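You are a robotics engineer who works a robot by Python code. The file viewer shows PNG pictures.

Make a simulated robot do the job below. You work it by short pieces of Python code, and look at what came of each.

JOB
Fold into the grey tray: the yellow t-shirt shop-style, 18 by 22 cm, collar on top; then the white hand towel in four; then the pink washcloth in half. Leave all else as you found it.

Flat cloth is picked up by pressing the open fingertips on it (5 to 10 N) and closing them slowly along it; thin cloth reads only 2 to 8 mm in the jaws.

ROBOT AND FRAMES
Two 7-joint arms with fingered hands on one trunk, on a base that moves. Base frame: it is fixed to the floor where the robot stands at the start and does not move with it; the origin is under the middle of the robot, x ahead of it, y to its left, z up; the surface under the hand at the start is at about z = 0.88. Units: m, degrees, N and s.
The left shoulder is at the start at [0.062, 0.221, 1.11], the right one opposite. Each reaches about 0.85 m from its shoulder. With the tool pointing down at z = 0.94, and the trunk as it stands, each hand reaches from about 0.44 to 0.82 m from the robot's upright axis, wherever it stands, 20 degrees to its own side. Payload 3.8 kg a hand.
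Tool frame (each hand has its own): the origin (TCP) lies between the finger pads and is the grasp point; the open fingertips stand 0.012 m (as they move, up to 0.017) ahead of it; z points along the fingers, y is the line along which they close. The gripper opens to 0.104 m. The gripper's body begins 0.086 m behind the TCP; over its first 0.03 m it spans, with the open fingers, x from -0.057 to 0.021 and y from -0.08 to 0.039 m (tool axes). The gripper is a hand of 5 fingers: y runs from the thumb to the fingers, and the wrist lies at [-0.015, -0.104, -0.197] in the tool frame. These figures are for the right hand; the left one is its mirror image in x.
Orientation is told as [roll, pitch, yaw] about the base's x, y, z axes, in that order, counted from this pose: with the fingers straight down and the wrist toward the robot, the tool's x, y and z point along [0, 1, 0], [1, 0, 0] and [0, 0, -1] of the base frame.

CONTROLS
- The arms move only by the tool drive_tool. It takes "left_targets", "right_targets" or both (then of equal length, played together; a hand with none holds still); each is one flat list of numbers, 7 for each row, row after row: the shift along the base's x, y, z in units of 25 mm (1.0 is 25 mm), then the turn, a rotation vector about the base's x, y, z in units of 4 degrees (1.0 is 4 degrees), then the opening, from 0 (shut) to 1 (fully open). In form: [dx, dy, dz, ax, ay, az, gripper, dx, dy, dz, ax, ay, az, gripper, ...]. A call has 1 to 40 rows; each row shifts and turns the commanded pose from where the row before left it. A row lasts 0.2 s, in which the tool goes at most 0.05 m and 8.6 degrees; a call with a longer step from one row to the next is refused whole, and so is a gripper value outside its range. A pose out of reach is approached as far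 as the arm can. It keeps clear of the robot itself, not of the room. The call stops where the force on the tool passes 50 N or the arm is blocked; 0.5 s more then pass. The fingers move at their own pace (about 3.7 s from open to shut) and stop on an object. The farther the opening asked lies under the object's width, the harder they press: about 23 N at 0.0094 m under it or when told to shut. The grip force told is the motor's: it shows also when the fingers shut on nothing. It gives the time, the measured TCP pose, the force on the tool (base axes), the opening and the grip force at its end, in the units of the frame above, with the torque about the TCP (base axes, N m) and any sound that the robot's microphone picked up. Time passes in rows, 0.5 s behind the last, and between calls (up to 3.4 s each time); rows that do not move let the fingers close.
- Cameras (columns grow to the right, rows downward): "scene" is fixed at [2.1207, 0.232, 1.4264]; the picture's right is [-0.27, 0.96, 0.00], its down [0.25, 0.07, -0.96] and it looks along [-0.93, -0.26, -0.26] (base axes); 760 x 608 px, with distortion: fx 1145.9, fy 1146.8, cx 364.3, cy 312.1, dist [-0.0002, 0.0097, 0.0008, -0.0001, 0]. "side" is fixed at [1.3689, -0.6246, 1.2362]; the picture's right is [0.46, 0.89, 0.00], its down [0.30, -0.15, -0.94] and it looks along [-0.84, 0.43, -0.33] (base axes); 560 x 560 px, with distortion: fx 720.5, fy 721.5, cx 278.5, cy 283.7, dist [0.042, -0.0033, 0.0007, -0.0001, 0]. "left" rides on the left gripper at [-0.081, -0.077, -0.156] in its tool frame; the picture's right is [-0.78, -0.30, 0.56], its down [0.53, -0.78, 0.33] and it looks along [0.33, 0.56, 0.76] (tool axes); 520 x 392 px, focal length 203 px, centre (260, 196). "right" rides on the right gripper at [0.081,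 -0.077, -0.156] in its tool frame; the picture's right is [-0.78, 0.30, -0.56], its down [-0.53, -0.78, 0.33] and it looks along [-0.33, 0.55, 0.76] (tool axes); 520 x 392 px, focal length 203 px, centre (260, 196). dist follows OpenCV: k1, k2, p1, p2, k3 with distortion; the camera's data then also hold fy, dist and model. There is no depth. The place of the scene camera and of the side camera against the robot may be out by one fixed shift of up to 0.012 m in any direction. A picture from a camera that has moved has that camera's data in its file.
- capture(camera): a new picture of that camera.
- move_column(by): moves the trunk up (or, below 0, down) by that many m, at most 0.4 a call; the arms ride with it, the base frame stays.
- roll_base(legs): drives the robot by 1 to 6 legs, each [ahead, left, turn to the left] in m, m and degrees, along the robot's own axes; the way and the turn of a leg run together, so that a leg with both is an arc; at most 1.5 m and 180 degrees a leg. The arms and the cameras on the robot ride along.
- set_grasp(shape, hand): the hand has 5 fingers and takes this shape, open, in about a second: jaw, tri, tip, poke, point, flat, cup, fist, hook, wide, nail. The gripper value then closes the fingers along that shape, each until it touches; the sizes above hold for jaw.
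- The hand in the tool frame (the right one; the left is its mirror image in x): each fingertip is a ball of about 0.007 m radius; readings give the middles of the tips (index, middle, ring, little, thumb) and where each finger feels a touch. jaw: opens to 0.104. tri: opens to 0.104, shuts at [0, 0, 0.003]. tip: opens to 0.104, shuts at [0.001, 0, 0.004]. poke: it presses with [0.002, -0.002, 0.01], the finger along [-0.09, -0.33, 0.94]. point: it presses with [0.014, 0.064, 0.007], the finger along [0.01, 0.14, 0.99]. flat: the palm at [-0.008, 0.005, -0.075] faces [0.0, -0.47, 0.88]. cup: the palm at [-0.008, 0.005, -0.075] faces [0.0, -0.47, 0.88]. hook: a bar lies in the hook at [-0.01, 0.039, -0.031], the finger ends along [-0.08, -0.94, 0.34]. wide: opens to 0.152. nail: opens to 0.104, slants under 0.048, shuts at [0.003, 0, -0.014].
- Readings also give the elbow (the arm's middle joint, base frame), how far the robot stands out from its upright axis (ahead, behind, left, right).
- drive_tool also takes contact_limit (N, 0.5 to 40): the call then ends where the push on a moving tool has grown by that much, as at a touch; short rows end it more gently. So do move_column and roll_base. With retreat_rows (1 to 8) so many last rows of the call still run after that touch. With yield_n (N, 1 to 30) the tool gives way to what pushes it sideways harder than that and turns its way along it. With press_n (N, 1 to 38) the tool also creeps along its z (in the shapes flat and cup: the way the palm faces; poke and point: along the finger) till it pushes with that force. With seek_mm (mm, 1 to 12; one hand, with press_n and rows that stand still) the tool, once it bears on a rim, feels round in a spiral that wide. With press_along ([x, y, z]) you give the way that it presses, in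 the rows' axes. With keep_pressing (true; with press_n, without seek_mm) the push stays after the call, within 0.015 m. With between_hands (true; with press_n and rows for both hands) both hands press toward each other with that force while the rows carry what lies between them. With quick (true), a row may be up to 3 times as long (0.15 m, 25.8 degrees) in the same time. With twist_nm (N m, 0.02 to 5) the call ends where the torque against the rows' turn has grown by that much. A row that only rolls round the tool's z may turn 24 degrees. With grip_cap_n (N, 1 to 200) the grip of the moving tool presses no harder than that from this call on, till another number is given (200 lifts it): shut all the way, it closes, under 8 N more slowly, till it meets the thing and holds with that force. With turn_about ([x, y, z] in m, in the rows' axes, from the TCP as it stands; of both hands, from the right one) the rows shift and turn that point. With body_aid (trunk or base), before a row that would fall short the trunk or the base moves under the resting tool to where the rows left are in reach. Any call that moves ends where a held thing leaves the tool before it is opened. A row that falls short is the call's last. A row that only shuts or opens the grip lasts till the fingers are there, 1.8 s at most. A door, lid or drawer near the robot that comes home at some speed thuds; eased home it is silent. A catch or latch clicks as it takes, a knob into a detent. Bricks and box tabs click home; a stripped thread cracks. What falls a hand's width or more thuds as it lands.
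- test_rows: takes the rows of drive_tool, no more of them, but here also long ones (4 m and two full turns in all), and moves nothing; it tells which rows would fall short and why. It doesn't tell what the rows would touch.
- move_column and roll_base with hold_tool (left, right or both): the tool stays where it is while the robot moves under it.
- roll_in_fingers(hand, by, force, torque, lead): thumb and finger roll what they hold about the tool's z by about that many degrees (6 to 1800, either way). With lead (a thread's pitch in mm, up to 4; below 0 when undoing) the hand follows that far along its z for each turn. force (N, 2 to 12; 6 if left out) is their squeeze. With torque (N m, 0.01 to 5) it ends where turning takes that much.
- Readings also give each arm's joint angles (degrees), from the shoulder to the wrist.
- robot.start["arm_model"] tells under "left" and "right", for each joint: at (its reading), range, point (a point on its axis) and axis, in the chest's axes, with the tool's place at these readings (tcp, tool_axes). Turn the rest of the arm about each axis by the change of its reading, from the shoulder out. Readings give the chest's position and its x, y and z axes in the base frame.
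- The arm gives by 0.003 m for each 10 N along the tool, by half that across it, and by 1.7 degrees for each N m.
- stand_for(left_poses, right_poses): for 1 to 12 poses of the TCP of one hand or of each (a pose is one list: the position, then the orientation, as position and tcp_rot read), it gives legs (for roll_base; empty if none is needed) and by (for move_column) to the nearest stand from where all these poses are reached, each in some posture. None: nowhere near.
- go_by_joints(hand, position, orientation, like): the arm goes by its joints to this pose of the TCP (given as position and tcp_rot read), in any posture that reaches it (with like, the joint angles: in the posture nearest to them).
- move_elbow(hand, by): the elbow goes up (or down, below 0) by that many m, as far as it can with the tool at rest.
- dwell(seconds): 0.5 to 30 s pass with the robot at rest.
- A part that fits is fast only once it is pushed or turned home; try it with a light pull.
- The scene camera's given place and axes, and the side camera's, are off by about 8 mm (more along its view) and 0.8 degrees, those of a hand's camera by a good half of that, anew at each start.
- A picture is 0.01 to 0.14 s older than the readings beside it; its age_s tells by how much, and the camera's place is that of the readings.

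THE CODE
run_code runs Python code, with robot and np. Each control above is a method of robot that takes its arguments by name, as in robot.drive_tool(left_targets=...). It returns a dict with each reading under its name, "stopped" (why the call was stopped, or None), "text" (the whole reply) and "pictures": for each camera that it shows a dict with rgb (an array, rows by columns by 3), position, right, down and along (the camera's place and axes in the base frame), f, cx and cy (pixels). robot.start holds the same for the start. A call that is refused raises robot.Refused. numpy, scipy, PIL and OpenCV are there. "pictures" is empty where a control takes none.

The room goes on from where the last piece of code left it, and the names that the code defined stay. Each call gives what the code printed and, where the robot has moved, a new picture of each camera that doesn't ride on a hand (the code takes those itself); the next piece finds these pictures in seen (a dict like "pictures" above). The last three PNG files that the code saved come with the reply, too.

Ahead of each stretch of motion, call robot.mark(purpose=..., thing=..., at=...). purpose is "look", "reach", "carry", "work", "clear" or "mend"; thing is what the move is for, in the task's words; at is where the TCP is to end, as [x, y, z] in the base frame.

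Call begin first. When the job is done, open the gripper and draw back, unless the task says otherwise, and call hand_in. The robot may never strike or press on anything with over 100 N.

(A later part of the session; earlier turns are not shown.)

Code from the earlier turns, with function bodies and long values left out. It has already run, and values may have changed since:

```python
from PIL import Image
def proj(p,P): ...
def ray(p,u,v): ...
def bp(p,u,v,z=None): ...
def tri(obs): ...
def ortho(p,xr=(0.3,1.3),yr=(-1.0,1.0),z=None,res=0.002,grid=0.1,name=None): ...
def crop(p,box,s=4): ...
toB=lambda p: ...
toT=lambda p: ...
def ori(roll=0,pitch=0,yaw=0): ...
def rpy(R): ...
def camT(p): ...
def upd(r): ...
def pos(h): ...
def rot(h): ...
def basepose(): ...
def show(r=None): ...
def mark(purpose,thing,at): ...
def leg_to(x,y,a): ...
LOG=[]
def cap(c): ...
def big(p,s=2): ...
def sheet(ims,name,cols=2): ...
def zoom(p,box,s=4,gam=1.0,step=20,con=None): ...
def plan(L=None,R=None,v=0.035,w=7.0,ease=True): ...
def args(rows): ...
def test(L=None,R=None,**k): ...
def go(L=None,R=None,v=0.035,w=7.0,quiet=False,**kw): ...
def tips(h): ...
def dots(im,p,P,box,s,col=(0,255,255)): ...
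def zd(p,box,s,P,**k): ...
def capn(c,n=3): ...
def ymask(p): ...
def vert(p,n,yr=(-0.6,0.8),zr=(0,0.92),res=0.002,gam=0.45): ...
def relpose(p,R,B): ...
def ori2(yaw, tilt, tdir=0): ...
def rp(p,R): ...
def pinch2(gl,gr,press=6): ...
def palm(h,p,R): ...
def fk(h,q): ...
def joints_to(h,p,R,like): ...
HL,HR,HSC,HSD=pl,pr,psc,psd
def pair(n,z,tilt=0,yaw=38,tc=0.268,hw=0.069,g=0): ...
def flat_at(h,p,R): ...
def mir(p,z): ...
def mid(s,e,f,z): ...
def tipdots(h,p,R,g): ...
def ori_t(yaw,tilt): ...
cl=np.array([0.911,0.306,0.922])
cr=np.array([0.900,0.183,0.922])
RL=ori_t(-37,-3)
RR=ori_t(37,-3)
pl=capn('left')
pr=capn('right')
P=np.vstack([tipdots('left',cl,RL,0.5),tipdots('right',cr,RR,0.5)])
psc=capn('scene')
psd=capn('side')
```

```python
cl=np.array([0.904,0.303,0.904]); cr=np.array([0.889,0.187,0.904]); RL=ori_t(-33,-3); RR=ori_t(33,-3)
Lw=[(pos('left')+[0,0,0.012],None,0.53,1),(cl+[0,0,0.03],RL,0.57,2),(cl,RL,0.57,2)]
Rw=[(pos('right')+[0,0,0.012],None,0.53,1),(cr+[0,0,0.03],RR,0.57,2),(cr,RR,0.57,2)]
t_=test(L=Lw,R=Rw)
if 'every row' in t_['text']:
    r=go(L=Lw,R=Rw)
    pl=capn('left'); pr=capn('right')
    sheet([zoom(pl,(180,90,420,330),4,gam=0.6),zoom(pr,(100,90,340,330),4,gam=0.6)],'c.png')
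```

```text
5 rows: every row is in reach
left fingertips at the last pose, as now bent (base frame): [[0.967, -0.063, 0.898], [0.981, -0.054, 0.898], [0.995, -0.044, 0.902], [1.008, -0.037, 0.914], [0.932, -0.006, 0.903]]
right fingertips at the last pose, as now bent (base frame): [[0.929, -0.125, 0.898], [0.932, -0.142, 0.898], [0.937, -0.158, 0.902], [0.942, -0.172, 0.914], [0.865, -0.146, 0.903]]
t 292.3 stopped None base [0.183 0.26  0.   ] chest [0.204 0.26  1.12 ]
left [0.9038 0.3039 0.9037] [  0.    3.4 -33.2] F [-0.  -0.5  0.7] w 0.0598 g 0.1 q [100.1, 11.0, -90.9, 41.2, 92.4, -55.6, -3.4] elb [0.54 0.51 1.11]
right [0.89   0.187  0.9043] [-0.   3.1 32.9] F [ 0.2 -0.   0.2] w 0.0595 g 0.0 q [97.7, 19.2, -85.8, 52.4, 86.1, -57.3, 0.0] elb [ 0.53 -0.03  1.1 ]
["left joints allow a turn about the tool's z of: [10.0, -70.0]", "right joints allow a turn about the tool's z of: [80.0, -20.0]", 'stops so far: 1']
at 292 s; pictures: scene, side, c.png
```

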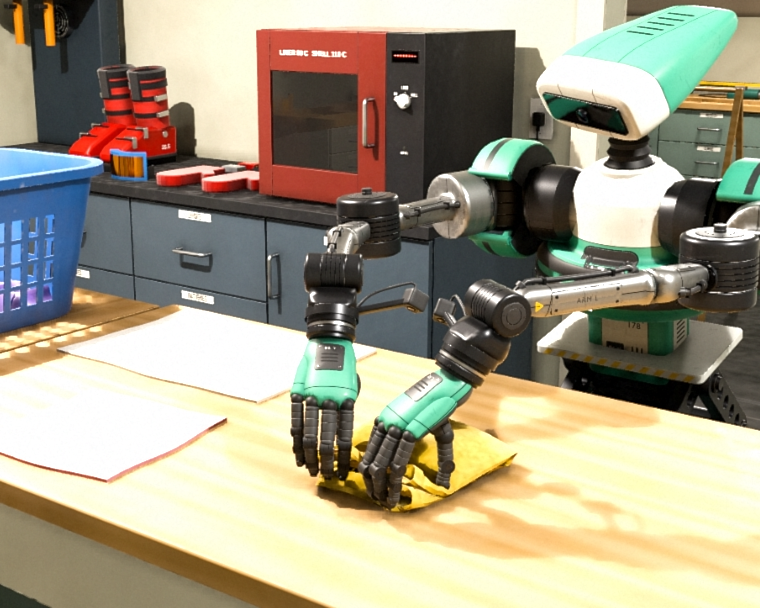

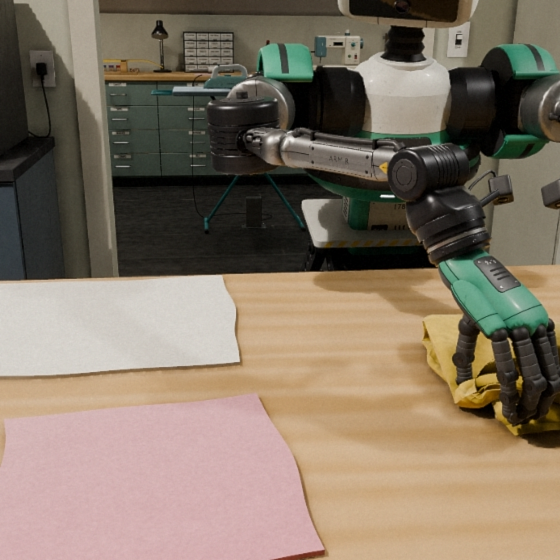

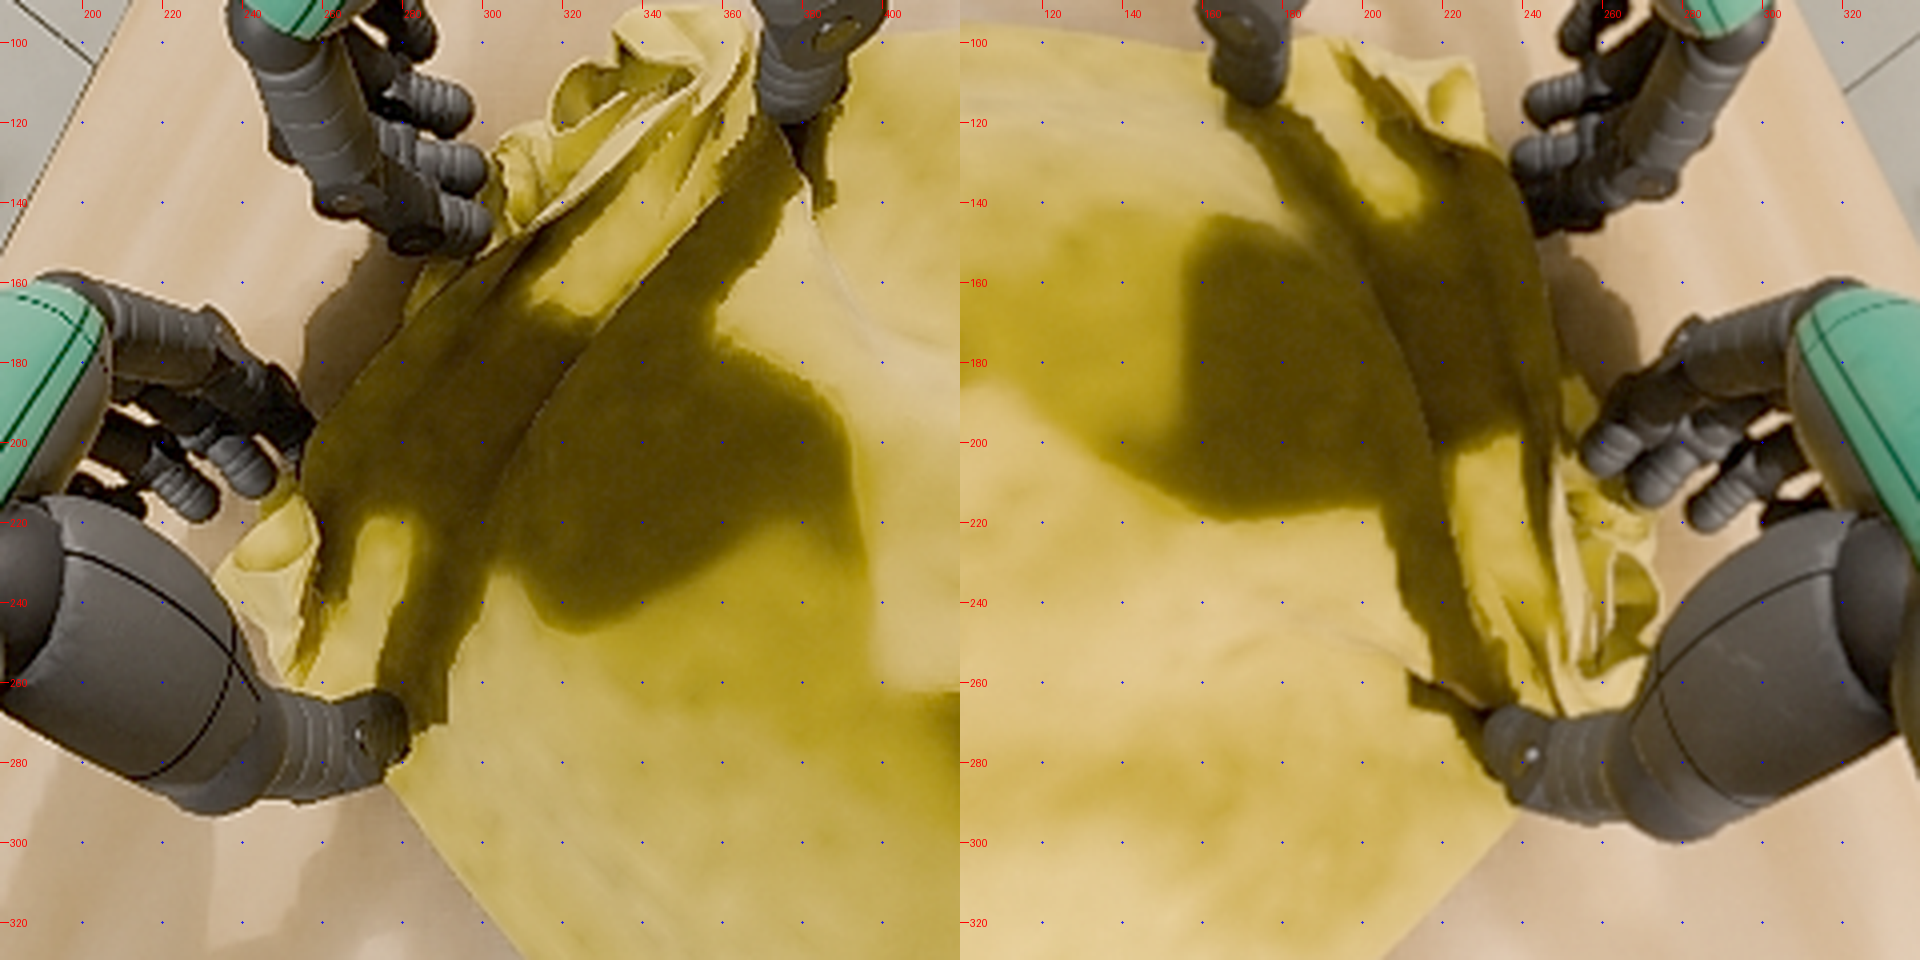

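```python
def pinchN(gl,gr,press=6,steps=(0.8,0.6,0.4,0.2)):
    def rows(g): return [(None,None,g,3)]+[(None,None,g*s,1) for s in steps]+[(None,None,0.0,1),(None,None,0.0,2)]
    return go(L=rows(gl) if gl else None,R=rows(gr) if gr else None,press_n=press)
r=pinchN(0.57,0.57,press=7)
mark('carry','yellow t-shirt',(0.87,0.305,0.98))
r=go(L=[((0.872,0.306,0.98),ori_t(-36,3),0)],R=[((0.862,0.185,0.98),ori_t(36,3),0)],v=0.025)
pl=capn('left'); pr=capn('right'); psc=capn('scene'); psd=capn('side')
sheet([zoom(pl,(180,70,480,370),3,gam=0.6),zoom(pr,(40,70,340,370),3,gam=0.6),zoom(psc,(300,360,540,520),4,gam=1.2),zoom(psd,(410,270,560,430),4,gam=0.8)],'c.png')
```

```text
t 295.9 stopped None base [0.183 0.26  0.   ] chest [0.203 0.26  1.12 ]
left [0.9027 0.3022 0.8973] [  0.    3.1 -33.3] F [-0.1 -2.1  7.3] w 0.007 g 22.9 q [99.2, 11.0, -90.7, 41.3, 92.0, -54.8, -3.4] elb [0.54 0.51 1.11]
right [0.8886 0.1872 0.8964] [ 0.   2.6 33. ] F [2.2 1.5 7.7] w 0.0098 g 23.2 q [96.7, 19.6, -85.7, 53.0, 85.3, -56.1, 0.2] elb [ 0.53 -0.03  1.1 ]
['left_mean force: [0.09, -1.6, 5.03]', 'right_mean force: [1.25, 0.59, 5.19]', "left joints allow a turn about the tool's z of: [10.0, -70.0]", "right joints allow a turn about the tool's z of: [80.0, -20.0]", 'stops so far: 1']
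t 297.4 stopped None base [0.183 0.26  0.   ] chest [0.204 0.26  1.12 ]
left [0.8725 0.308  0.9753] [  0.   -3.  -35.9] F [ 0.2 -2.8  0. ] w 0.0024 g 22.6 q [104.7, 24.8, -87.7, 64.9, 88.4, -55.5, 5.4] elb [0.52 0.58 1.14]
right [0.862  0.1844 0.9758] [ 0.  -2.5 36.1] F [-0.   1.7  0. ] w 0.0042 g 22.7 q [100.9, 29.4, -81.3, 69.5, 84.5, -59.2, 4.3] elb [ 0.51 -0.08  1.12]
["left joints allow a turn about the tool's z of: [40.0, -100.0]", "right joints allow a turn about the tool's z of: [110.0, -40.0]", 'stops so far: 1']
at 299 s; pictures: scene, side, c.png
```

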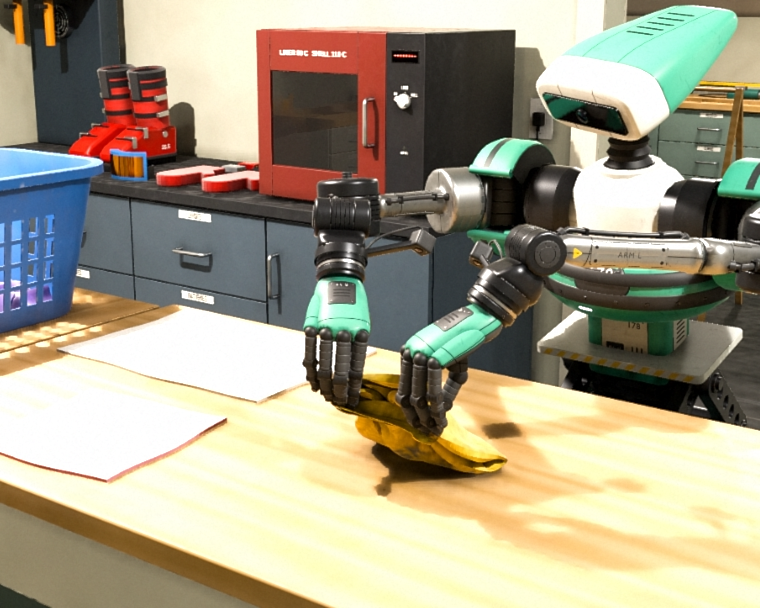

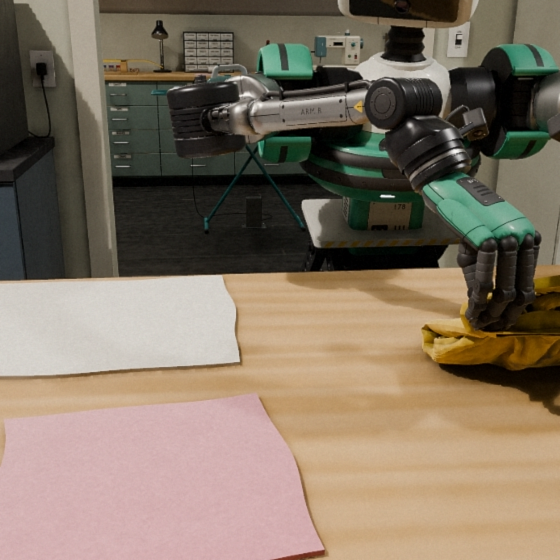

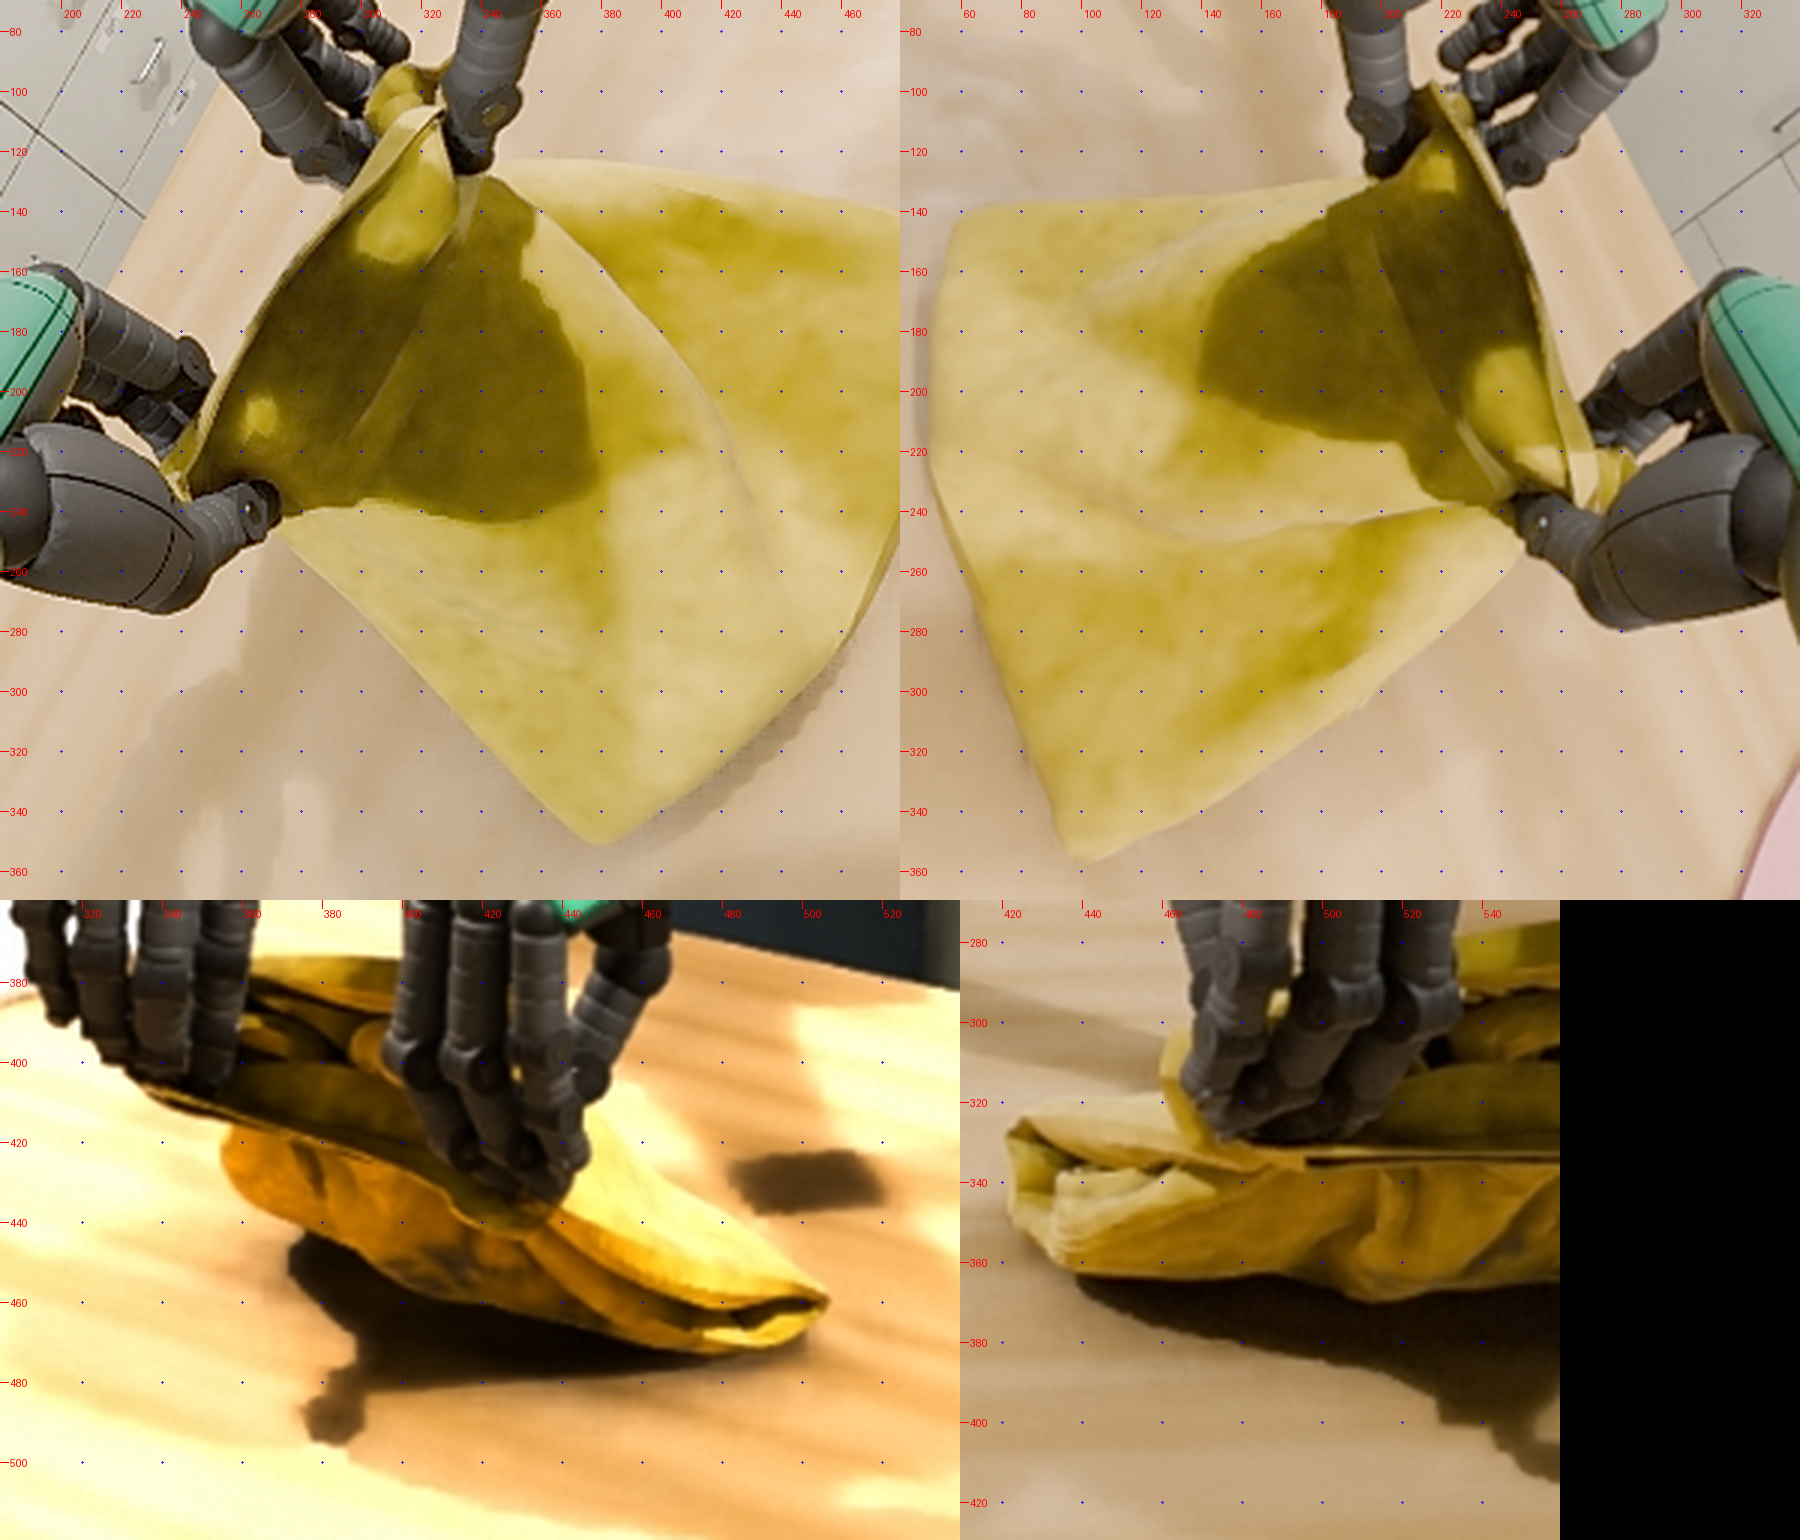

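```python
mark('carry','yellow t-shirt',(0.77,0.306,1.15))
r=go(L=[((0.82,0.306,1.05),ori_t(-37,8),0),((0.77,0.306,1.15),ori_t(-38,14),0)],R=[((0.815,0.187,1.05),ori_t(37,8),0),((0.77,0.187,1.15),ori_t(38,14),0)],v=0.03)
pl=capn('left'); pr=capn('right',5); psc=capn('scene'); psd=capn('side')
sheet([zoom(pr,(0,0,260,196),4,gam=0.7),zoom(psc,(340,200,560,460),3,gam=1.2),Image.fromarray(pl['rgb']),Image.fromarray(pr['rgb'])],'c.png')
```

```text
t 300.7 stopped None base [0.183 0.26  0.   ] chest [0.205 0.26  1.119]
left [0.7701 0.3057 1.1503] [ -0.  -13.7 -38. ] F [ 0.1 -0.8 -0.2] w 0.0021 g 23.1 q [120.0, 40.5, -81.5, 92.8, 90.5, -61.7, 19.9] elb [0.47 0.65 1.2 ]
right [0.7698 0.1865 1.1496] [  0.1 -13.9  37.9] F [-0.3  0.5 -0.3] w 0.0028 g 22.9 q [113.9, 43.3, -73.8, 93.8, 88.5, -65.4, 16.6] elb [ 0.47 -0.14  1.18]
["left joints allow a turn about the tool's z of: [90.0, -140.0]", "right joints allow a turn about the tool's z of: [150.0, -90.0]", 'stops so far: 1']
at 302 s; pictures: scene, side, c.png
```

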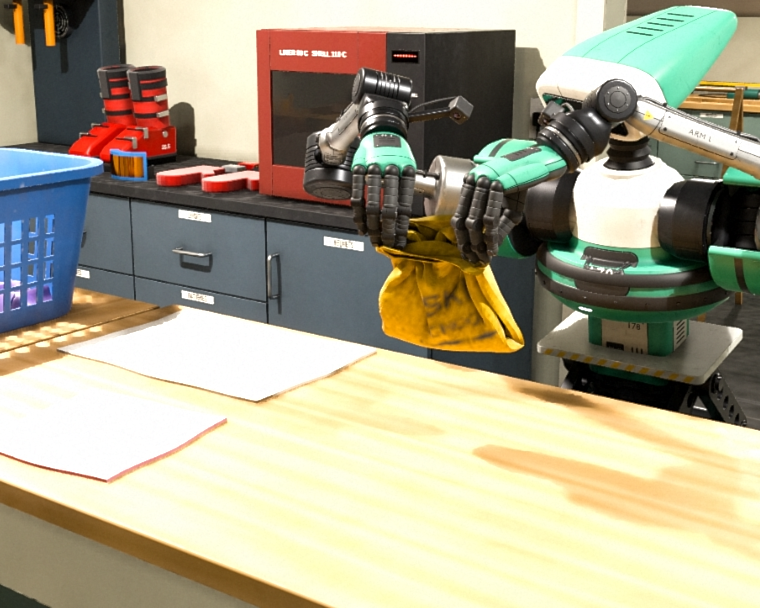

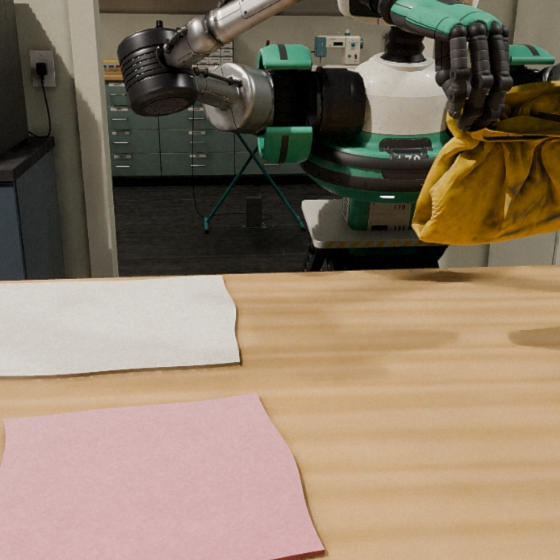

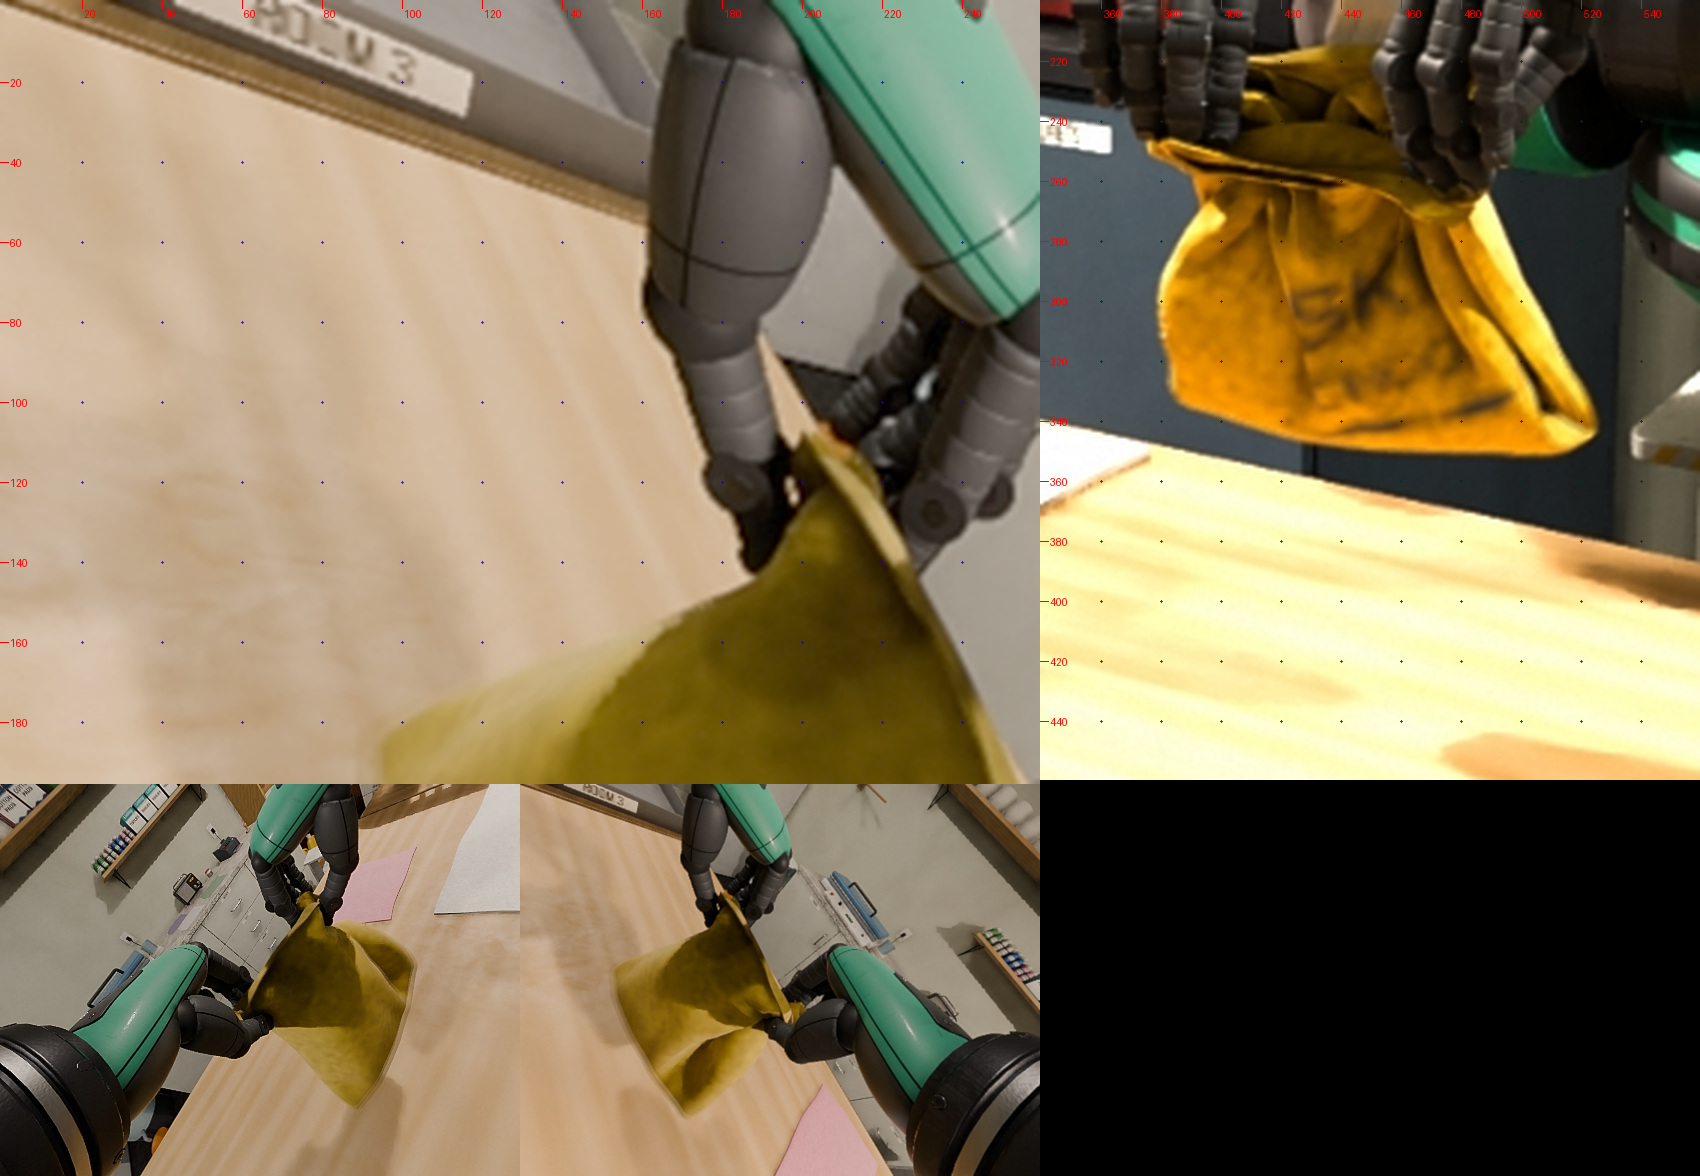

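```python
T2=[p for c,p in LOG if c=='right' and abs(p['position'][2]-1.13)<0.02 and p['position'][0]<0.5]
print([(p['position'].round(3)) for p in T2])
for p in T2: print(proj(p,np.array([[0.8,0.92,0.91]])).round(0))
print('label tr',tri([(HR,121,77.5),(pr,117.5,17.5)]),'br',tri([(HR,118,84),(pr,115.5,28.5)]))
print('HR far right bottom',bp(HR,157,97,0.88),'rim',[bp(HR,162,87.5,z).round(3) for z in(0.94,0.95)])
print('HR far left rim',[bp(HR,138,37,z).round(3) for z in(0.94,0.95)],'floor',bp(HR,130,45,0.883))
print('HR left rim',[bp(HR,36,0,z).round(3) for z in(0.94,0.95)],'floor',bp(HR,40,5,0.883),bp(HR,60,12,0.883))
print('HR right rim',[bp(HR,0,31.5,z).round(3) for z in(0.94,0.95)],'bottom',bp(HR,0,52,0.88))
sheet([ortho(HR,(0.4,1.3),(0.75,1.45),z=0.883,res=0.0012,grid=0.1)]+[ortho(p,(0.4,1.3),(0.75,1.45),z=0.883,res=0.0012,grid=0.1) for p in T2[:2]],'c.png',cols=3)
```

```text
[array([0.453, 0.063, 1.141]), array([0.465, 0.158, 1.136]), array([0.466, 0.345, 1.12 ]), array([0.444, 0.204, 1.148]), array([0.428, 0.211, 1.12 ]), array([0.481, 0.331, 1.129]), array([0.45 , 0.228, 1.139])]
[[336.  54.]]
[[348. 103.]]
[[360. 123.]]
[[307.  81.]]
[[ 188. -104.]]
[[311.  58.]]
[[338.  81.]]
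label tr (array([0.9631, 0.9612, 0.9273]), [0.0019486147234296957, 0.001948614723429248]) br (array([0.9656, 0.9659, 0.8925]), [0.0015991496948569404, 0.0015991496948569192])
HR far right bottom [1.1382 0.9753 0.88  ] rim [array([1.129, 0.968, 0.94 ]), array([1.117, 0.953, 0.95 ])]
HR far left rim [array([1.156, 1.298, 0.94 ]), array([1.143, 1.276, 0.95 ])] floor [1.1435 1.3048 0.883 ]
HR left rim [array([0.788, 1.19 , 0.94 ]), array([0.782, 1.17 , 0.95 ])] floor [0.8254 1.2823 0.883 ] [0.8835 1.2994 0.883 ]
HR right rim [array([0.672, 0.961, 0.94 ]), array([0.669, 0.946, 0.95 ])] bottom [0.675 0.963 0.88 ]
at 302 s; pictures: c.png
```

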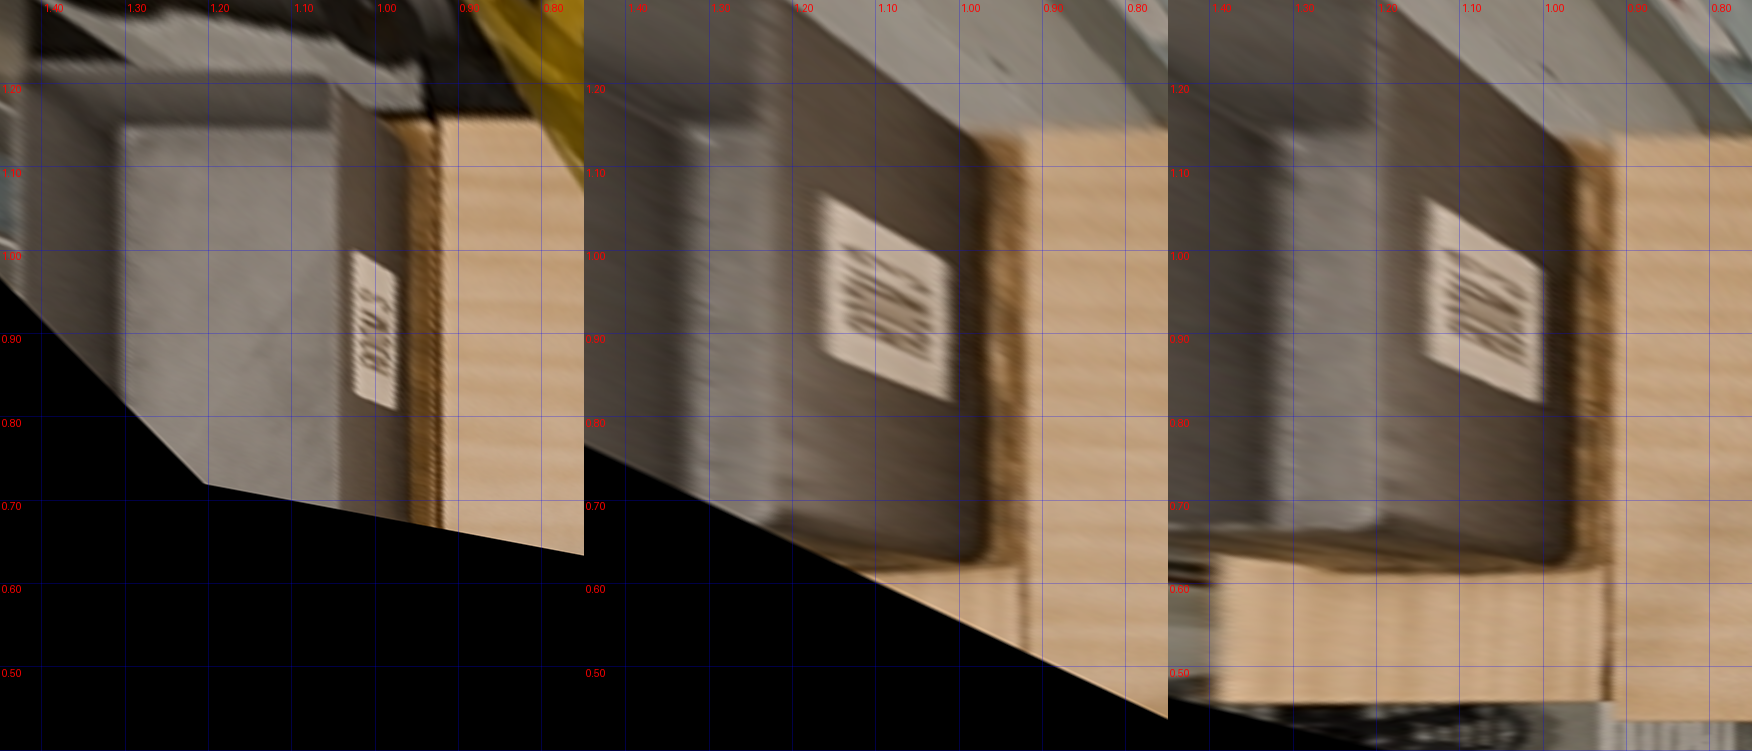

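```python
sheet([zoom(T2[1],(120,0,520,260),2.4,gam=0.6,step=40),zoom(T2[3],(100,0,500,260),2.4,gam=0.6,step=40),ortho(T2[1],(-0.4,0.9),(0.4,2.2),z=0.0,res=0.003,grid=0.2),ortho(T2[3],(-0.4,0.9),(0.4,2.2),z=0.0,res=0.003,grid=0.2)],'c.png')
def pr2(n,z,tilt,tc,hw=0.0595,yaw=38,g=0):
    return ((n,tc+hw,z),ori2(-yaw,tilt,0),g),((n,tc-hw,z),ori2(yaw,tilt,0),g)
B=(0.175,1.19,0.0)
path=[pr2(0.9,1.15,40,1.19),pr2(1.04,1.10,60,1.19),pr2(1.03,1.04,60,1.19),pr2(0.96,0.985,52,1.19),pr2(0.90,0.945,44,1.19),pr2(0.865,0.925,38,1.19)]
test(L=[relpose(a[0],a[1],B)+(0,) for a,b in path],R=[relpose(b[0],b[1],B)+(0,) for a,b in path])
```

```text
20 rows: every row is in reach
left fingertips at the last pose, as now bent (base frame): [[0.93, -0.022, 0.923], [0.943, -0.009, 0.929], [0.951, 0.006, 0.936], [0.955, 0.016, 0.952], [0.925, -0.005, 0.919]]
right fingertips at the last pose, as now bent (base frame): [[0.9, -0.115, 0.927], [0.9, -0.129, 0.93], [0.895, -0.144, 0.937], [0.891, -0.155, 0.953], [0.884, -0.121, 0.921]]
at 302 s; pictures: scene, side, c.png
```

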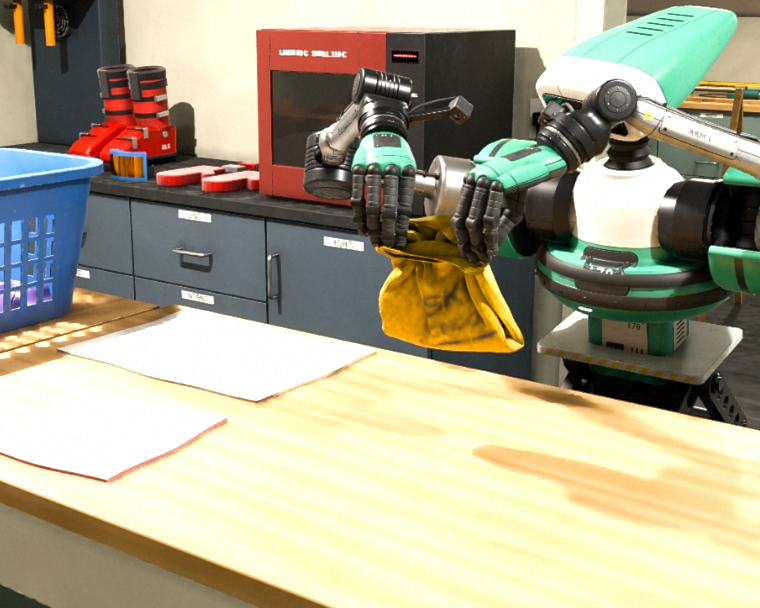

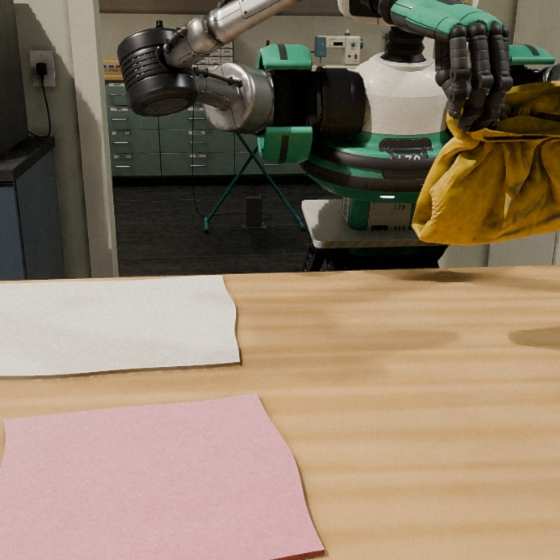

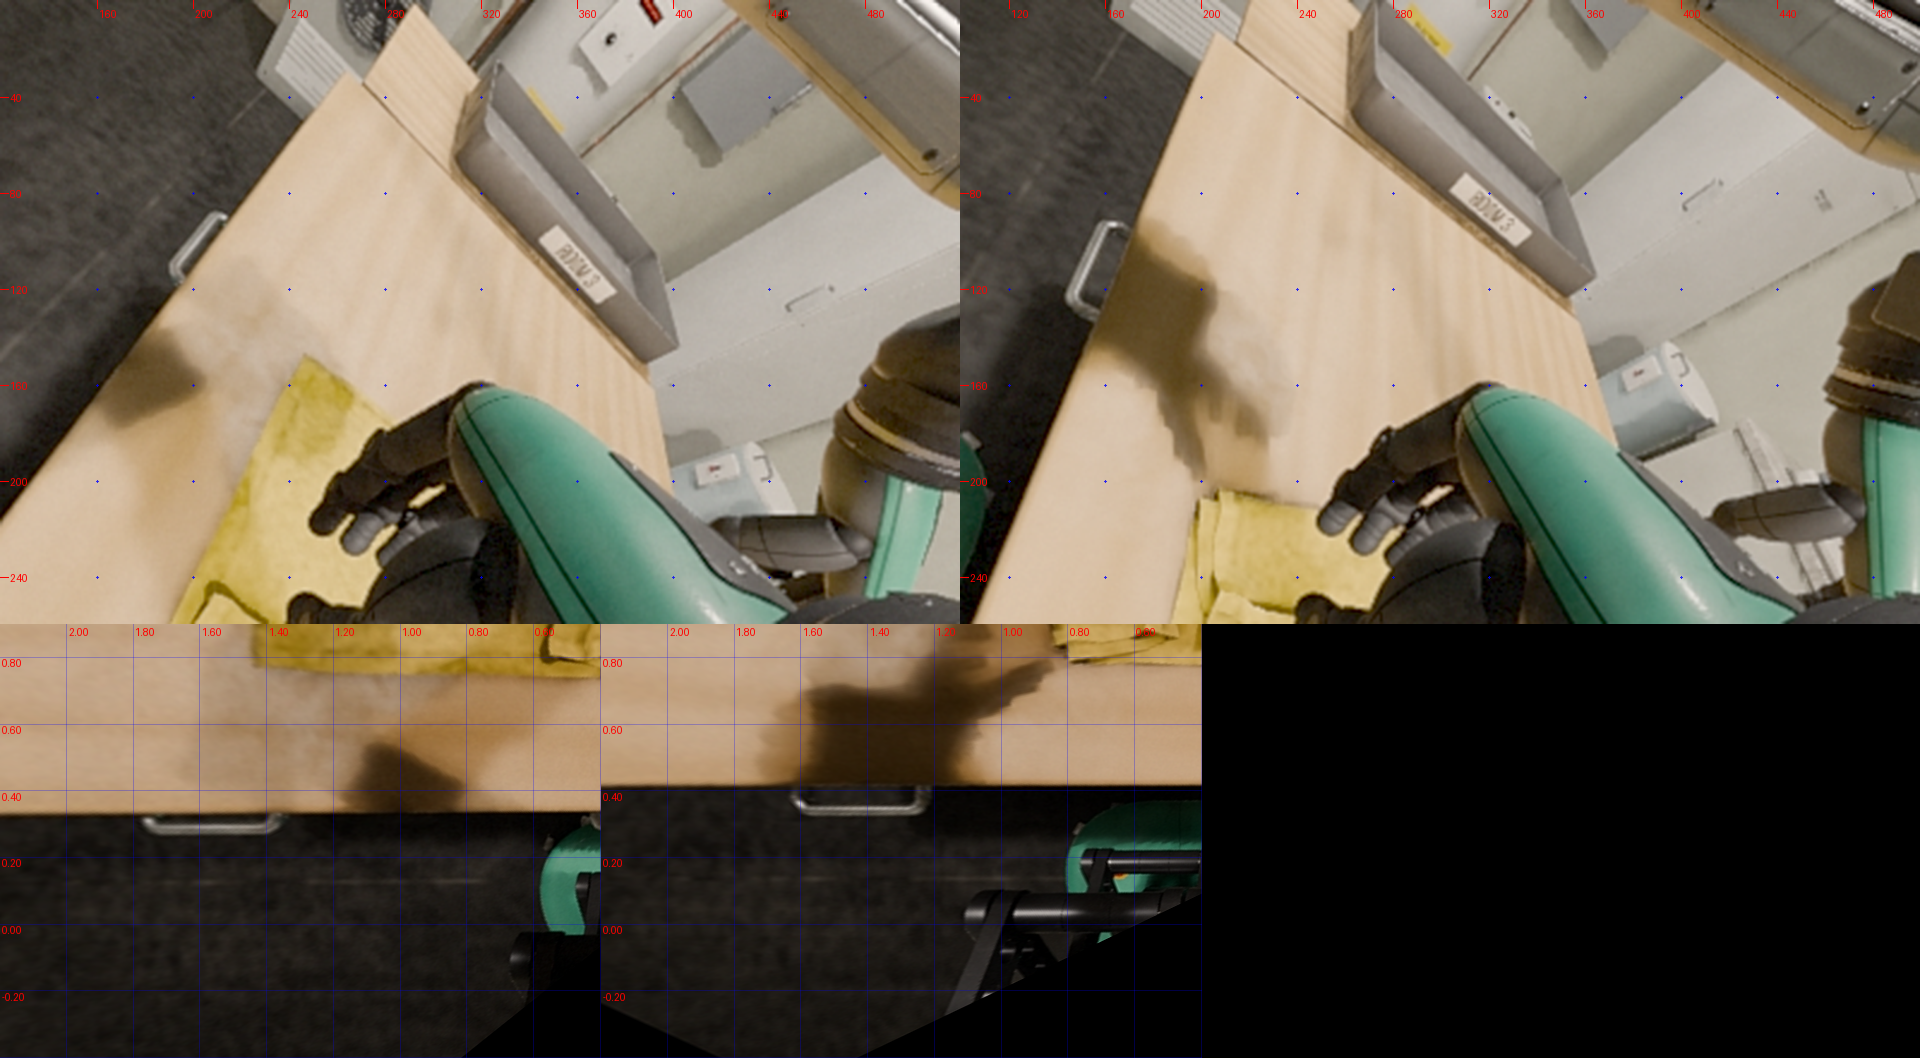

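```python
mark('carry','yellow t-shirt',(0.75,1.236,1.15))
r=upd(robot.roll_base(legs=[[-0.05,0.35,0.0],[0.03,0.58,0.0]])); show()
pl=capn('left'); pr=capn('right')
sheet([Image.fromarray(pl['rgb']).resize((780,588),Image.LANCZOS),Image.fromarray(pr['rgb']).resize((780,588),Image.LANCZOS),ortho(pl,(0.5,1.3),(0.85,1.45),z=0.883,res=0.001,grid=0.05),ortho(pr,(0.5,1.3),(0.85,1.45),z=0.883,res=0.001,grid=0.05)],'c.png')
```

```text
t 307.4 stopped None base [0.164 1.181 0.1  ] chest [0.187 1.182 1.12 ]
left [0.753  1.2276 1.1506] [ -0.2 -13.7 -37.9] F [-0.1 -1.7 -0.1] w 0.0021 g 23.0 q [119.9, 40.5, -81.5, 92.7, 90.7, -61.7, 19.9] elb [0.45 1.57 1.2 ]
right [0.7533 1.1084 1.149 ] [  0.  -13.9  37.8] F [-0.4  0.6 -0.3] w 0.0028 g 22.7 q [113.9, 43.2, -73.9, 93.7, 88.4, -65.4, 16.7] elb [0.45 0.78 1.17]
at 308 s; pictures: scene, side, c.png
```

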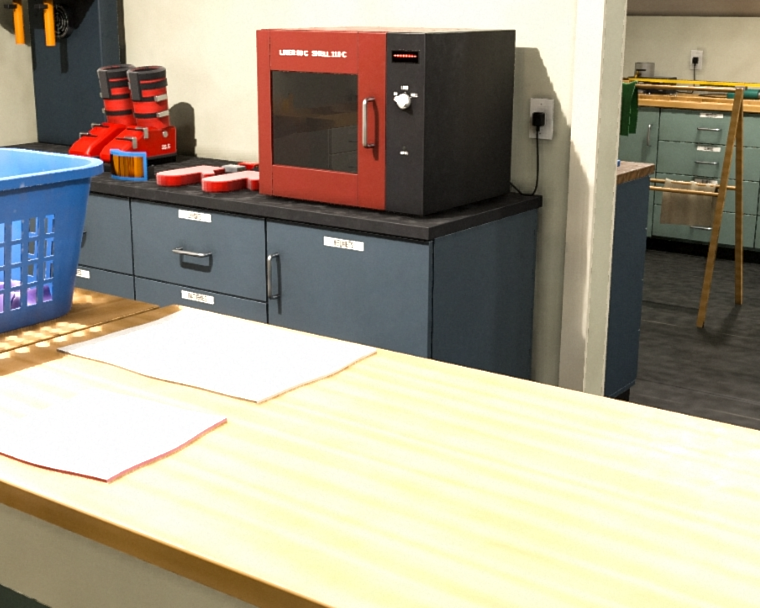

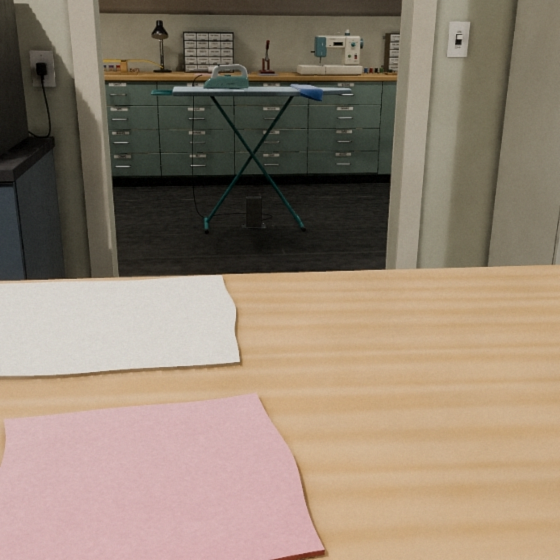

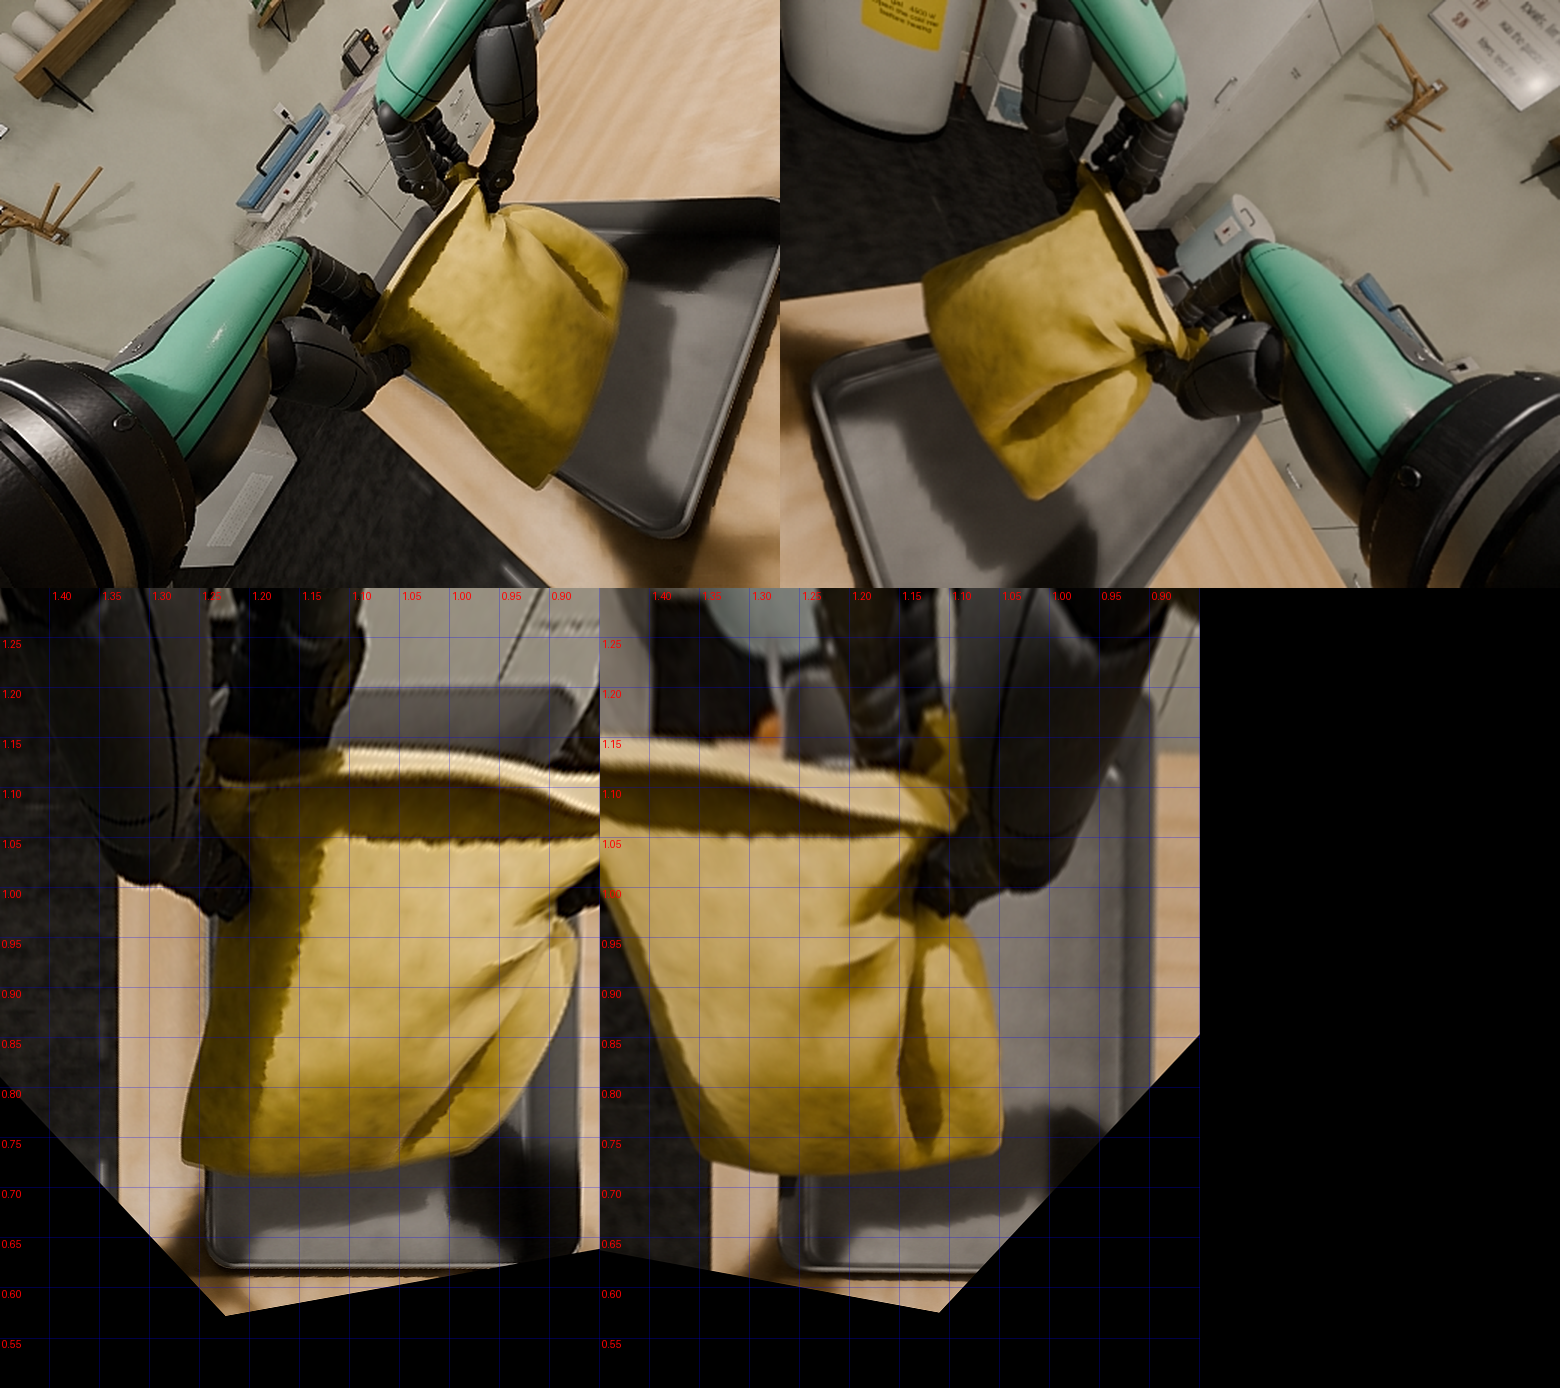

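```python
print(pl['position'],pr['position'])
def two(a,b,ax):
    cl_,cr_=pl['position'],pr['position']; k=(cl_[ax]-cr_[ax])/((b-cr_[ax])-(a-cl_[ax])); return cl_[ax]+k*(a-cl_[ax]), cl_[2]-k*(cl_[2]-0.883)
print('left rim',two(1.244,1.271,1),'right rim',two(0.87,0.897,1),'table left edge',two(1.332,1.338,1))
sheet([ortho(p,(0.55,1.2),(0.88,1.33),z=z,res=0.0008,grid=0.05) for z in (0.94,) for p in (pl,pr)]+[zoom(pl,(330,100,520,392),2.7,gam=0.6)],'c.png',cols=3)
```

```text
[0.6148 1.234  1.2842] [0.6135 1.1043 1.2811]
left rim (np.float64(1.242282357646221), np.float64(0.9520997940861308)) right rim (np.float64(0.9326974199299023), np.float64(0.9520997940861311)) table left edge (np.float64(1.32767017564426), np.float64(0.9007306927241671))
at 308 s; pictures: c.png
```

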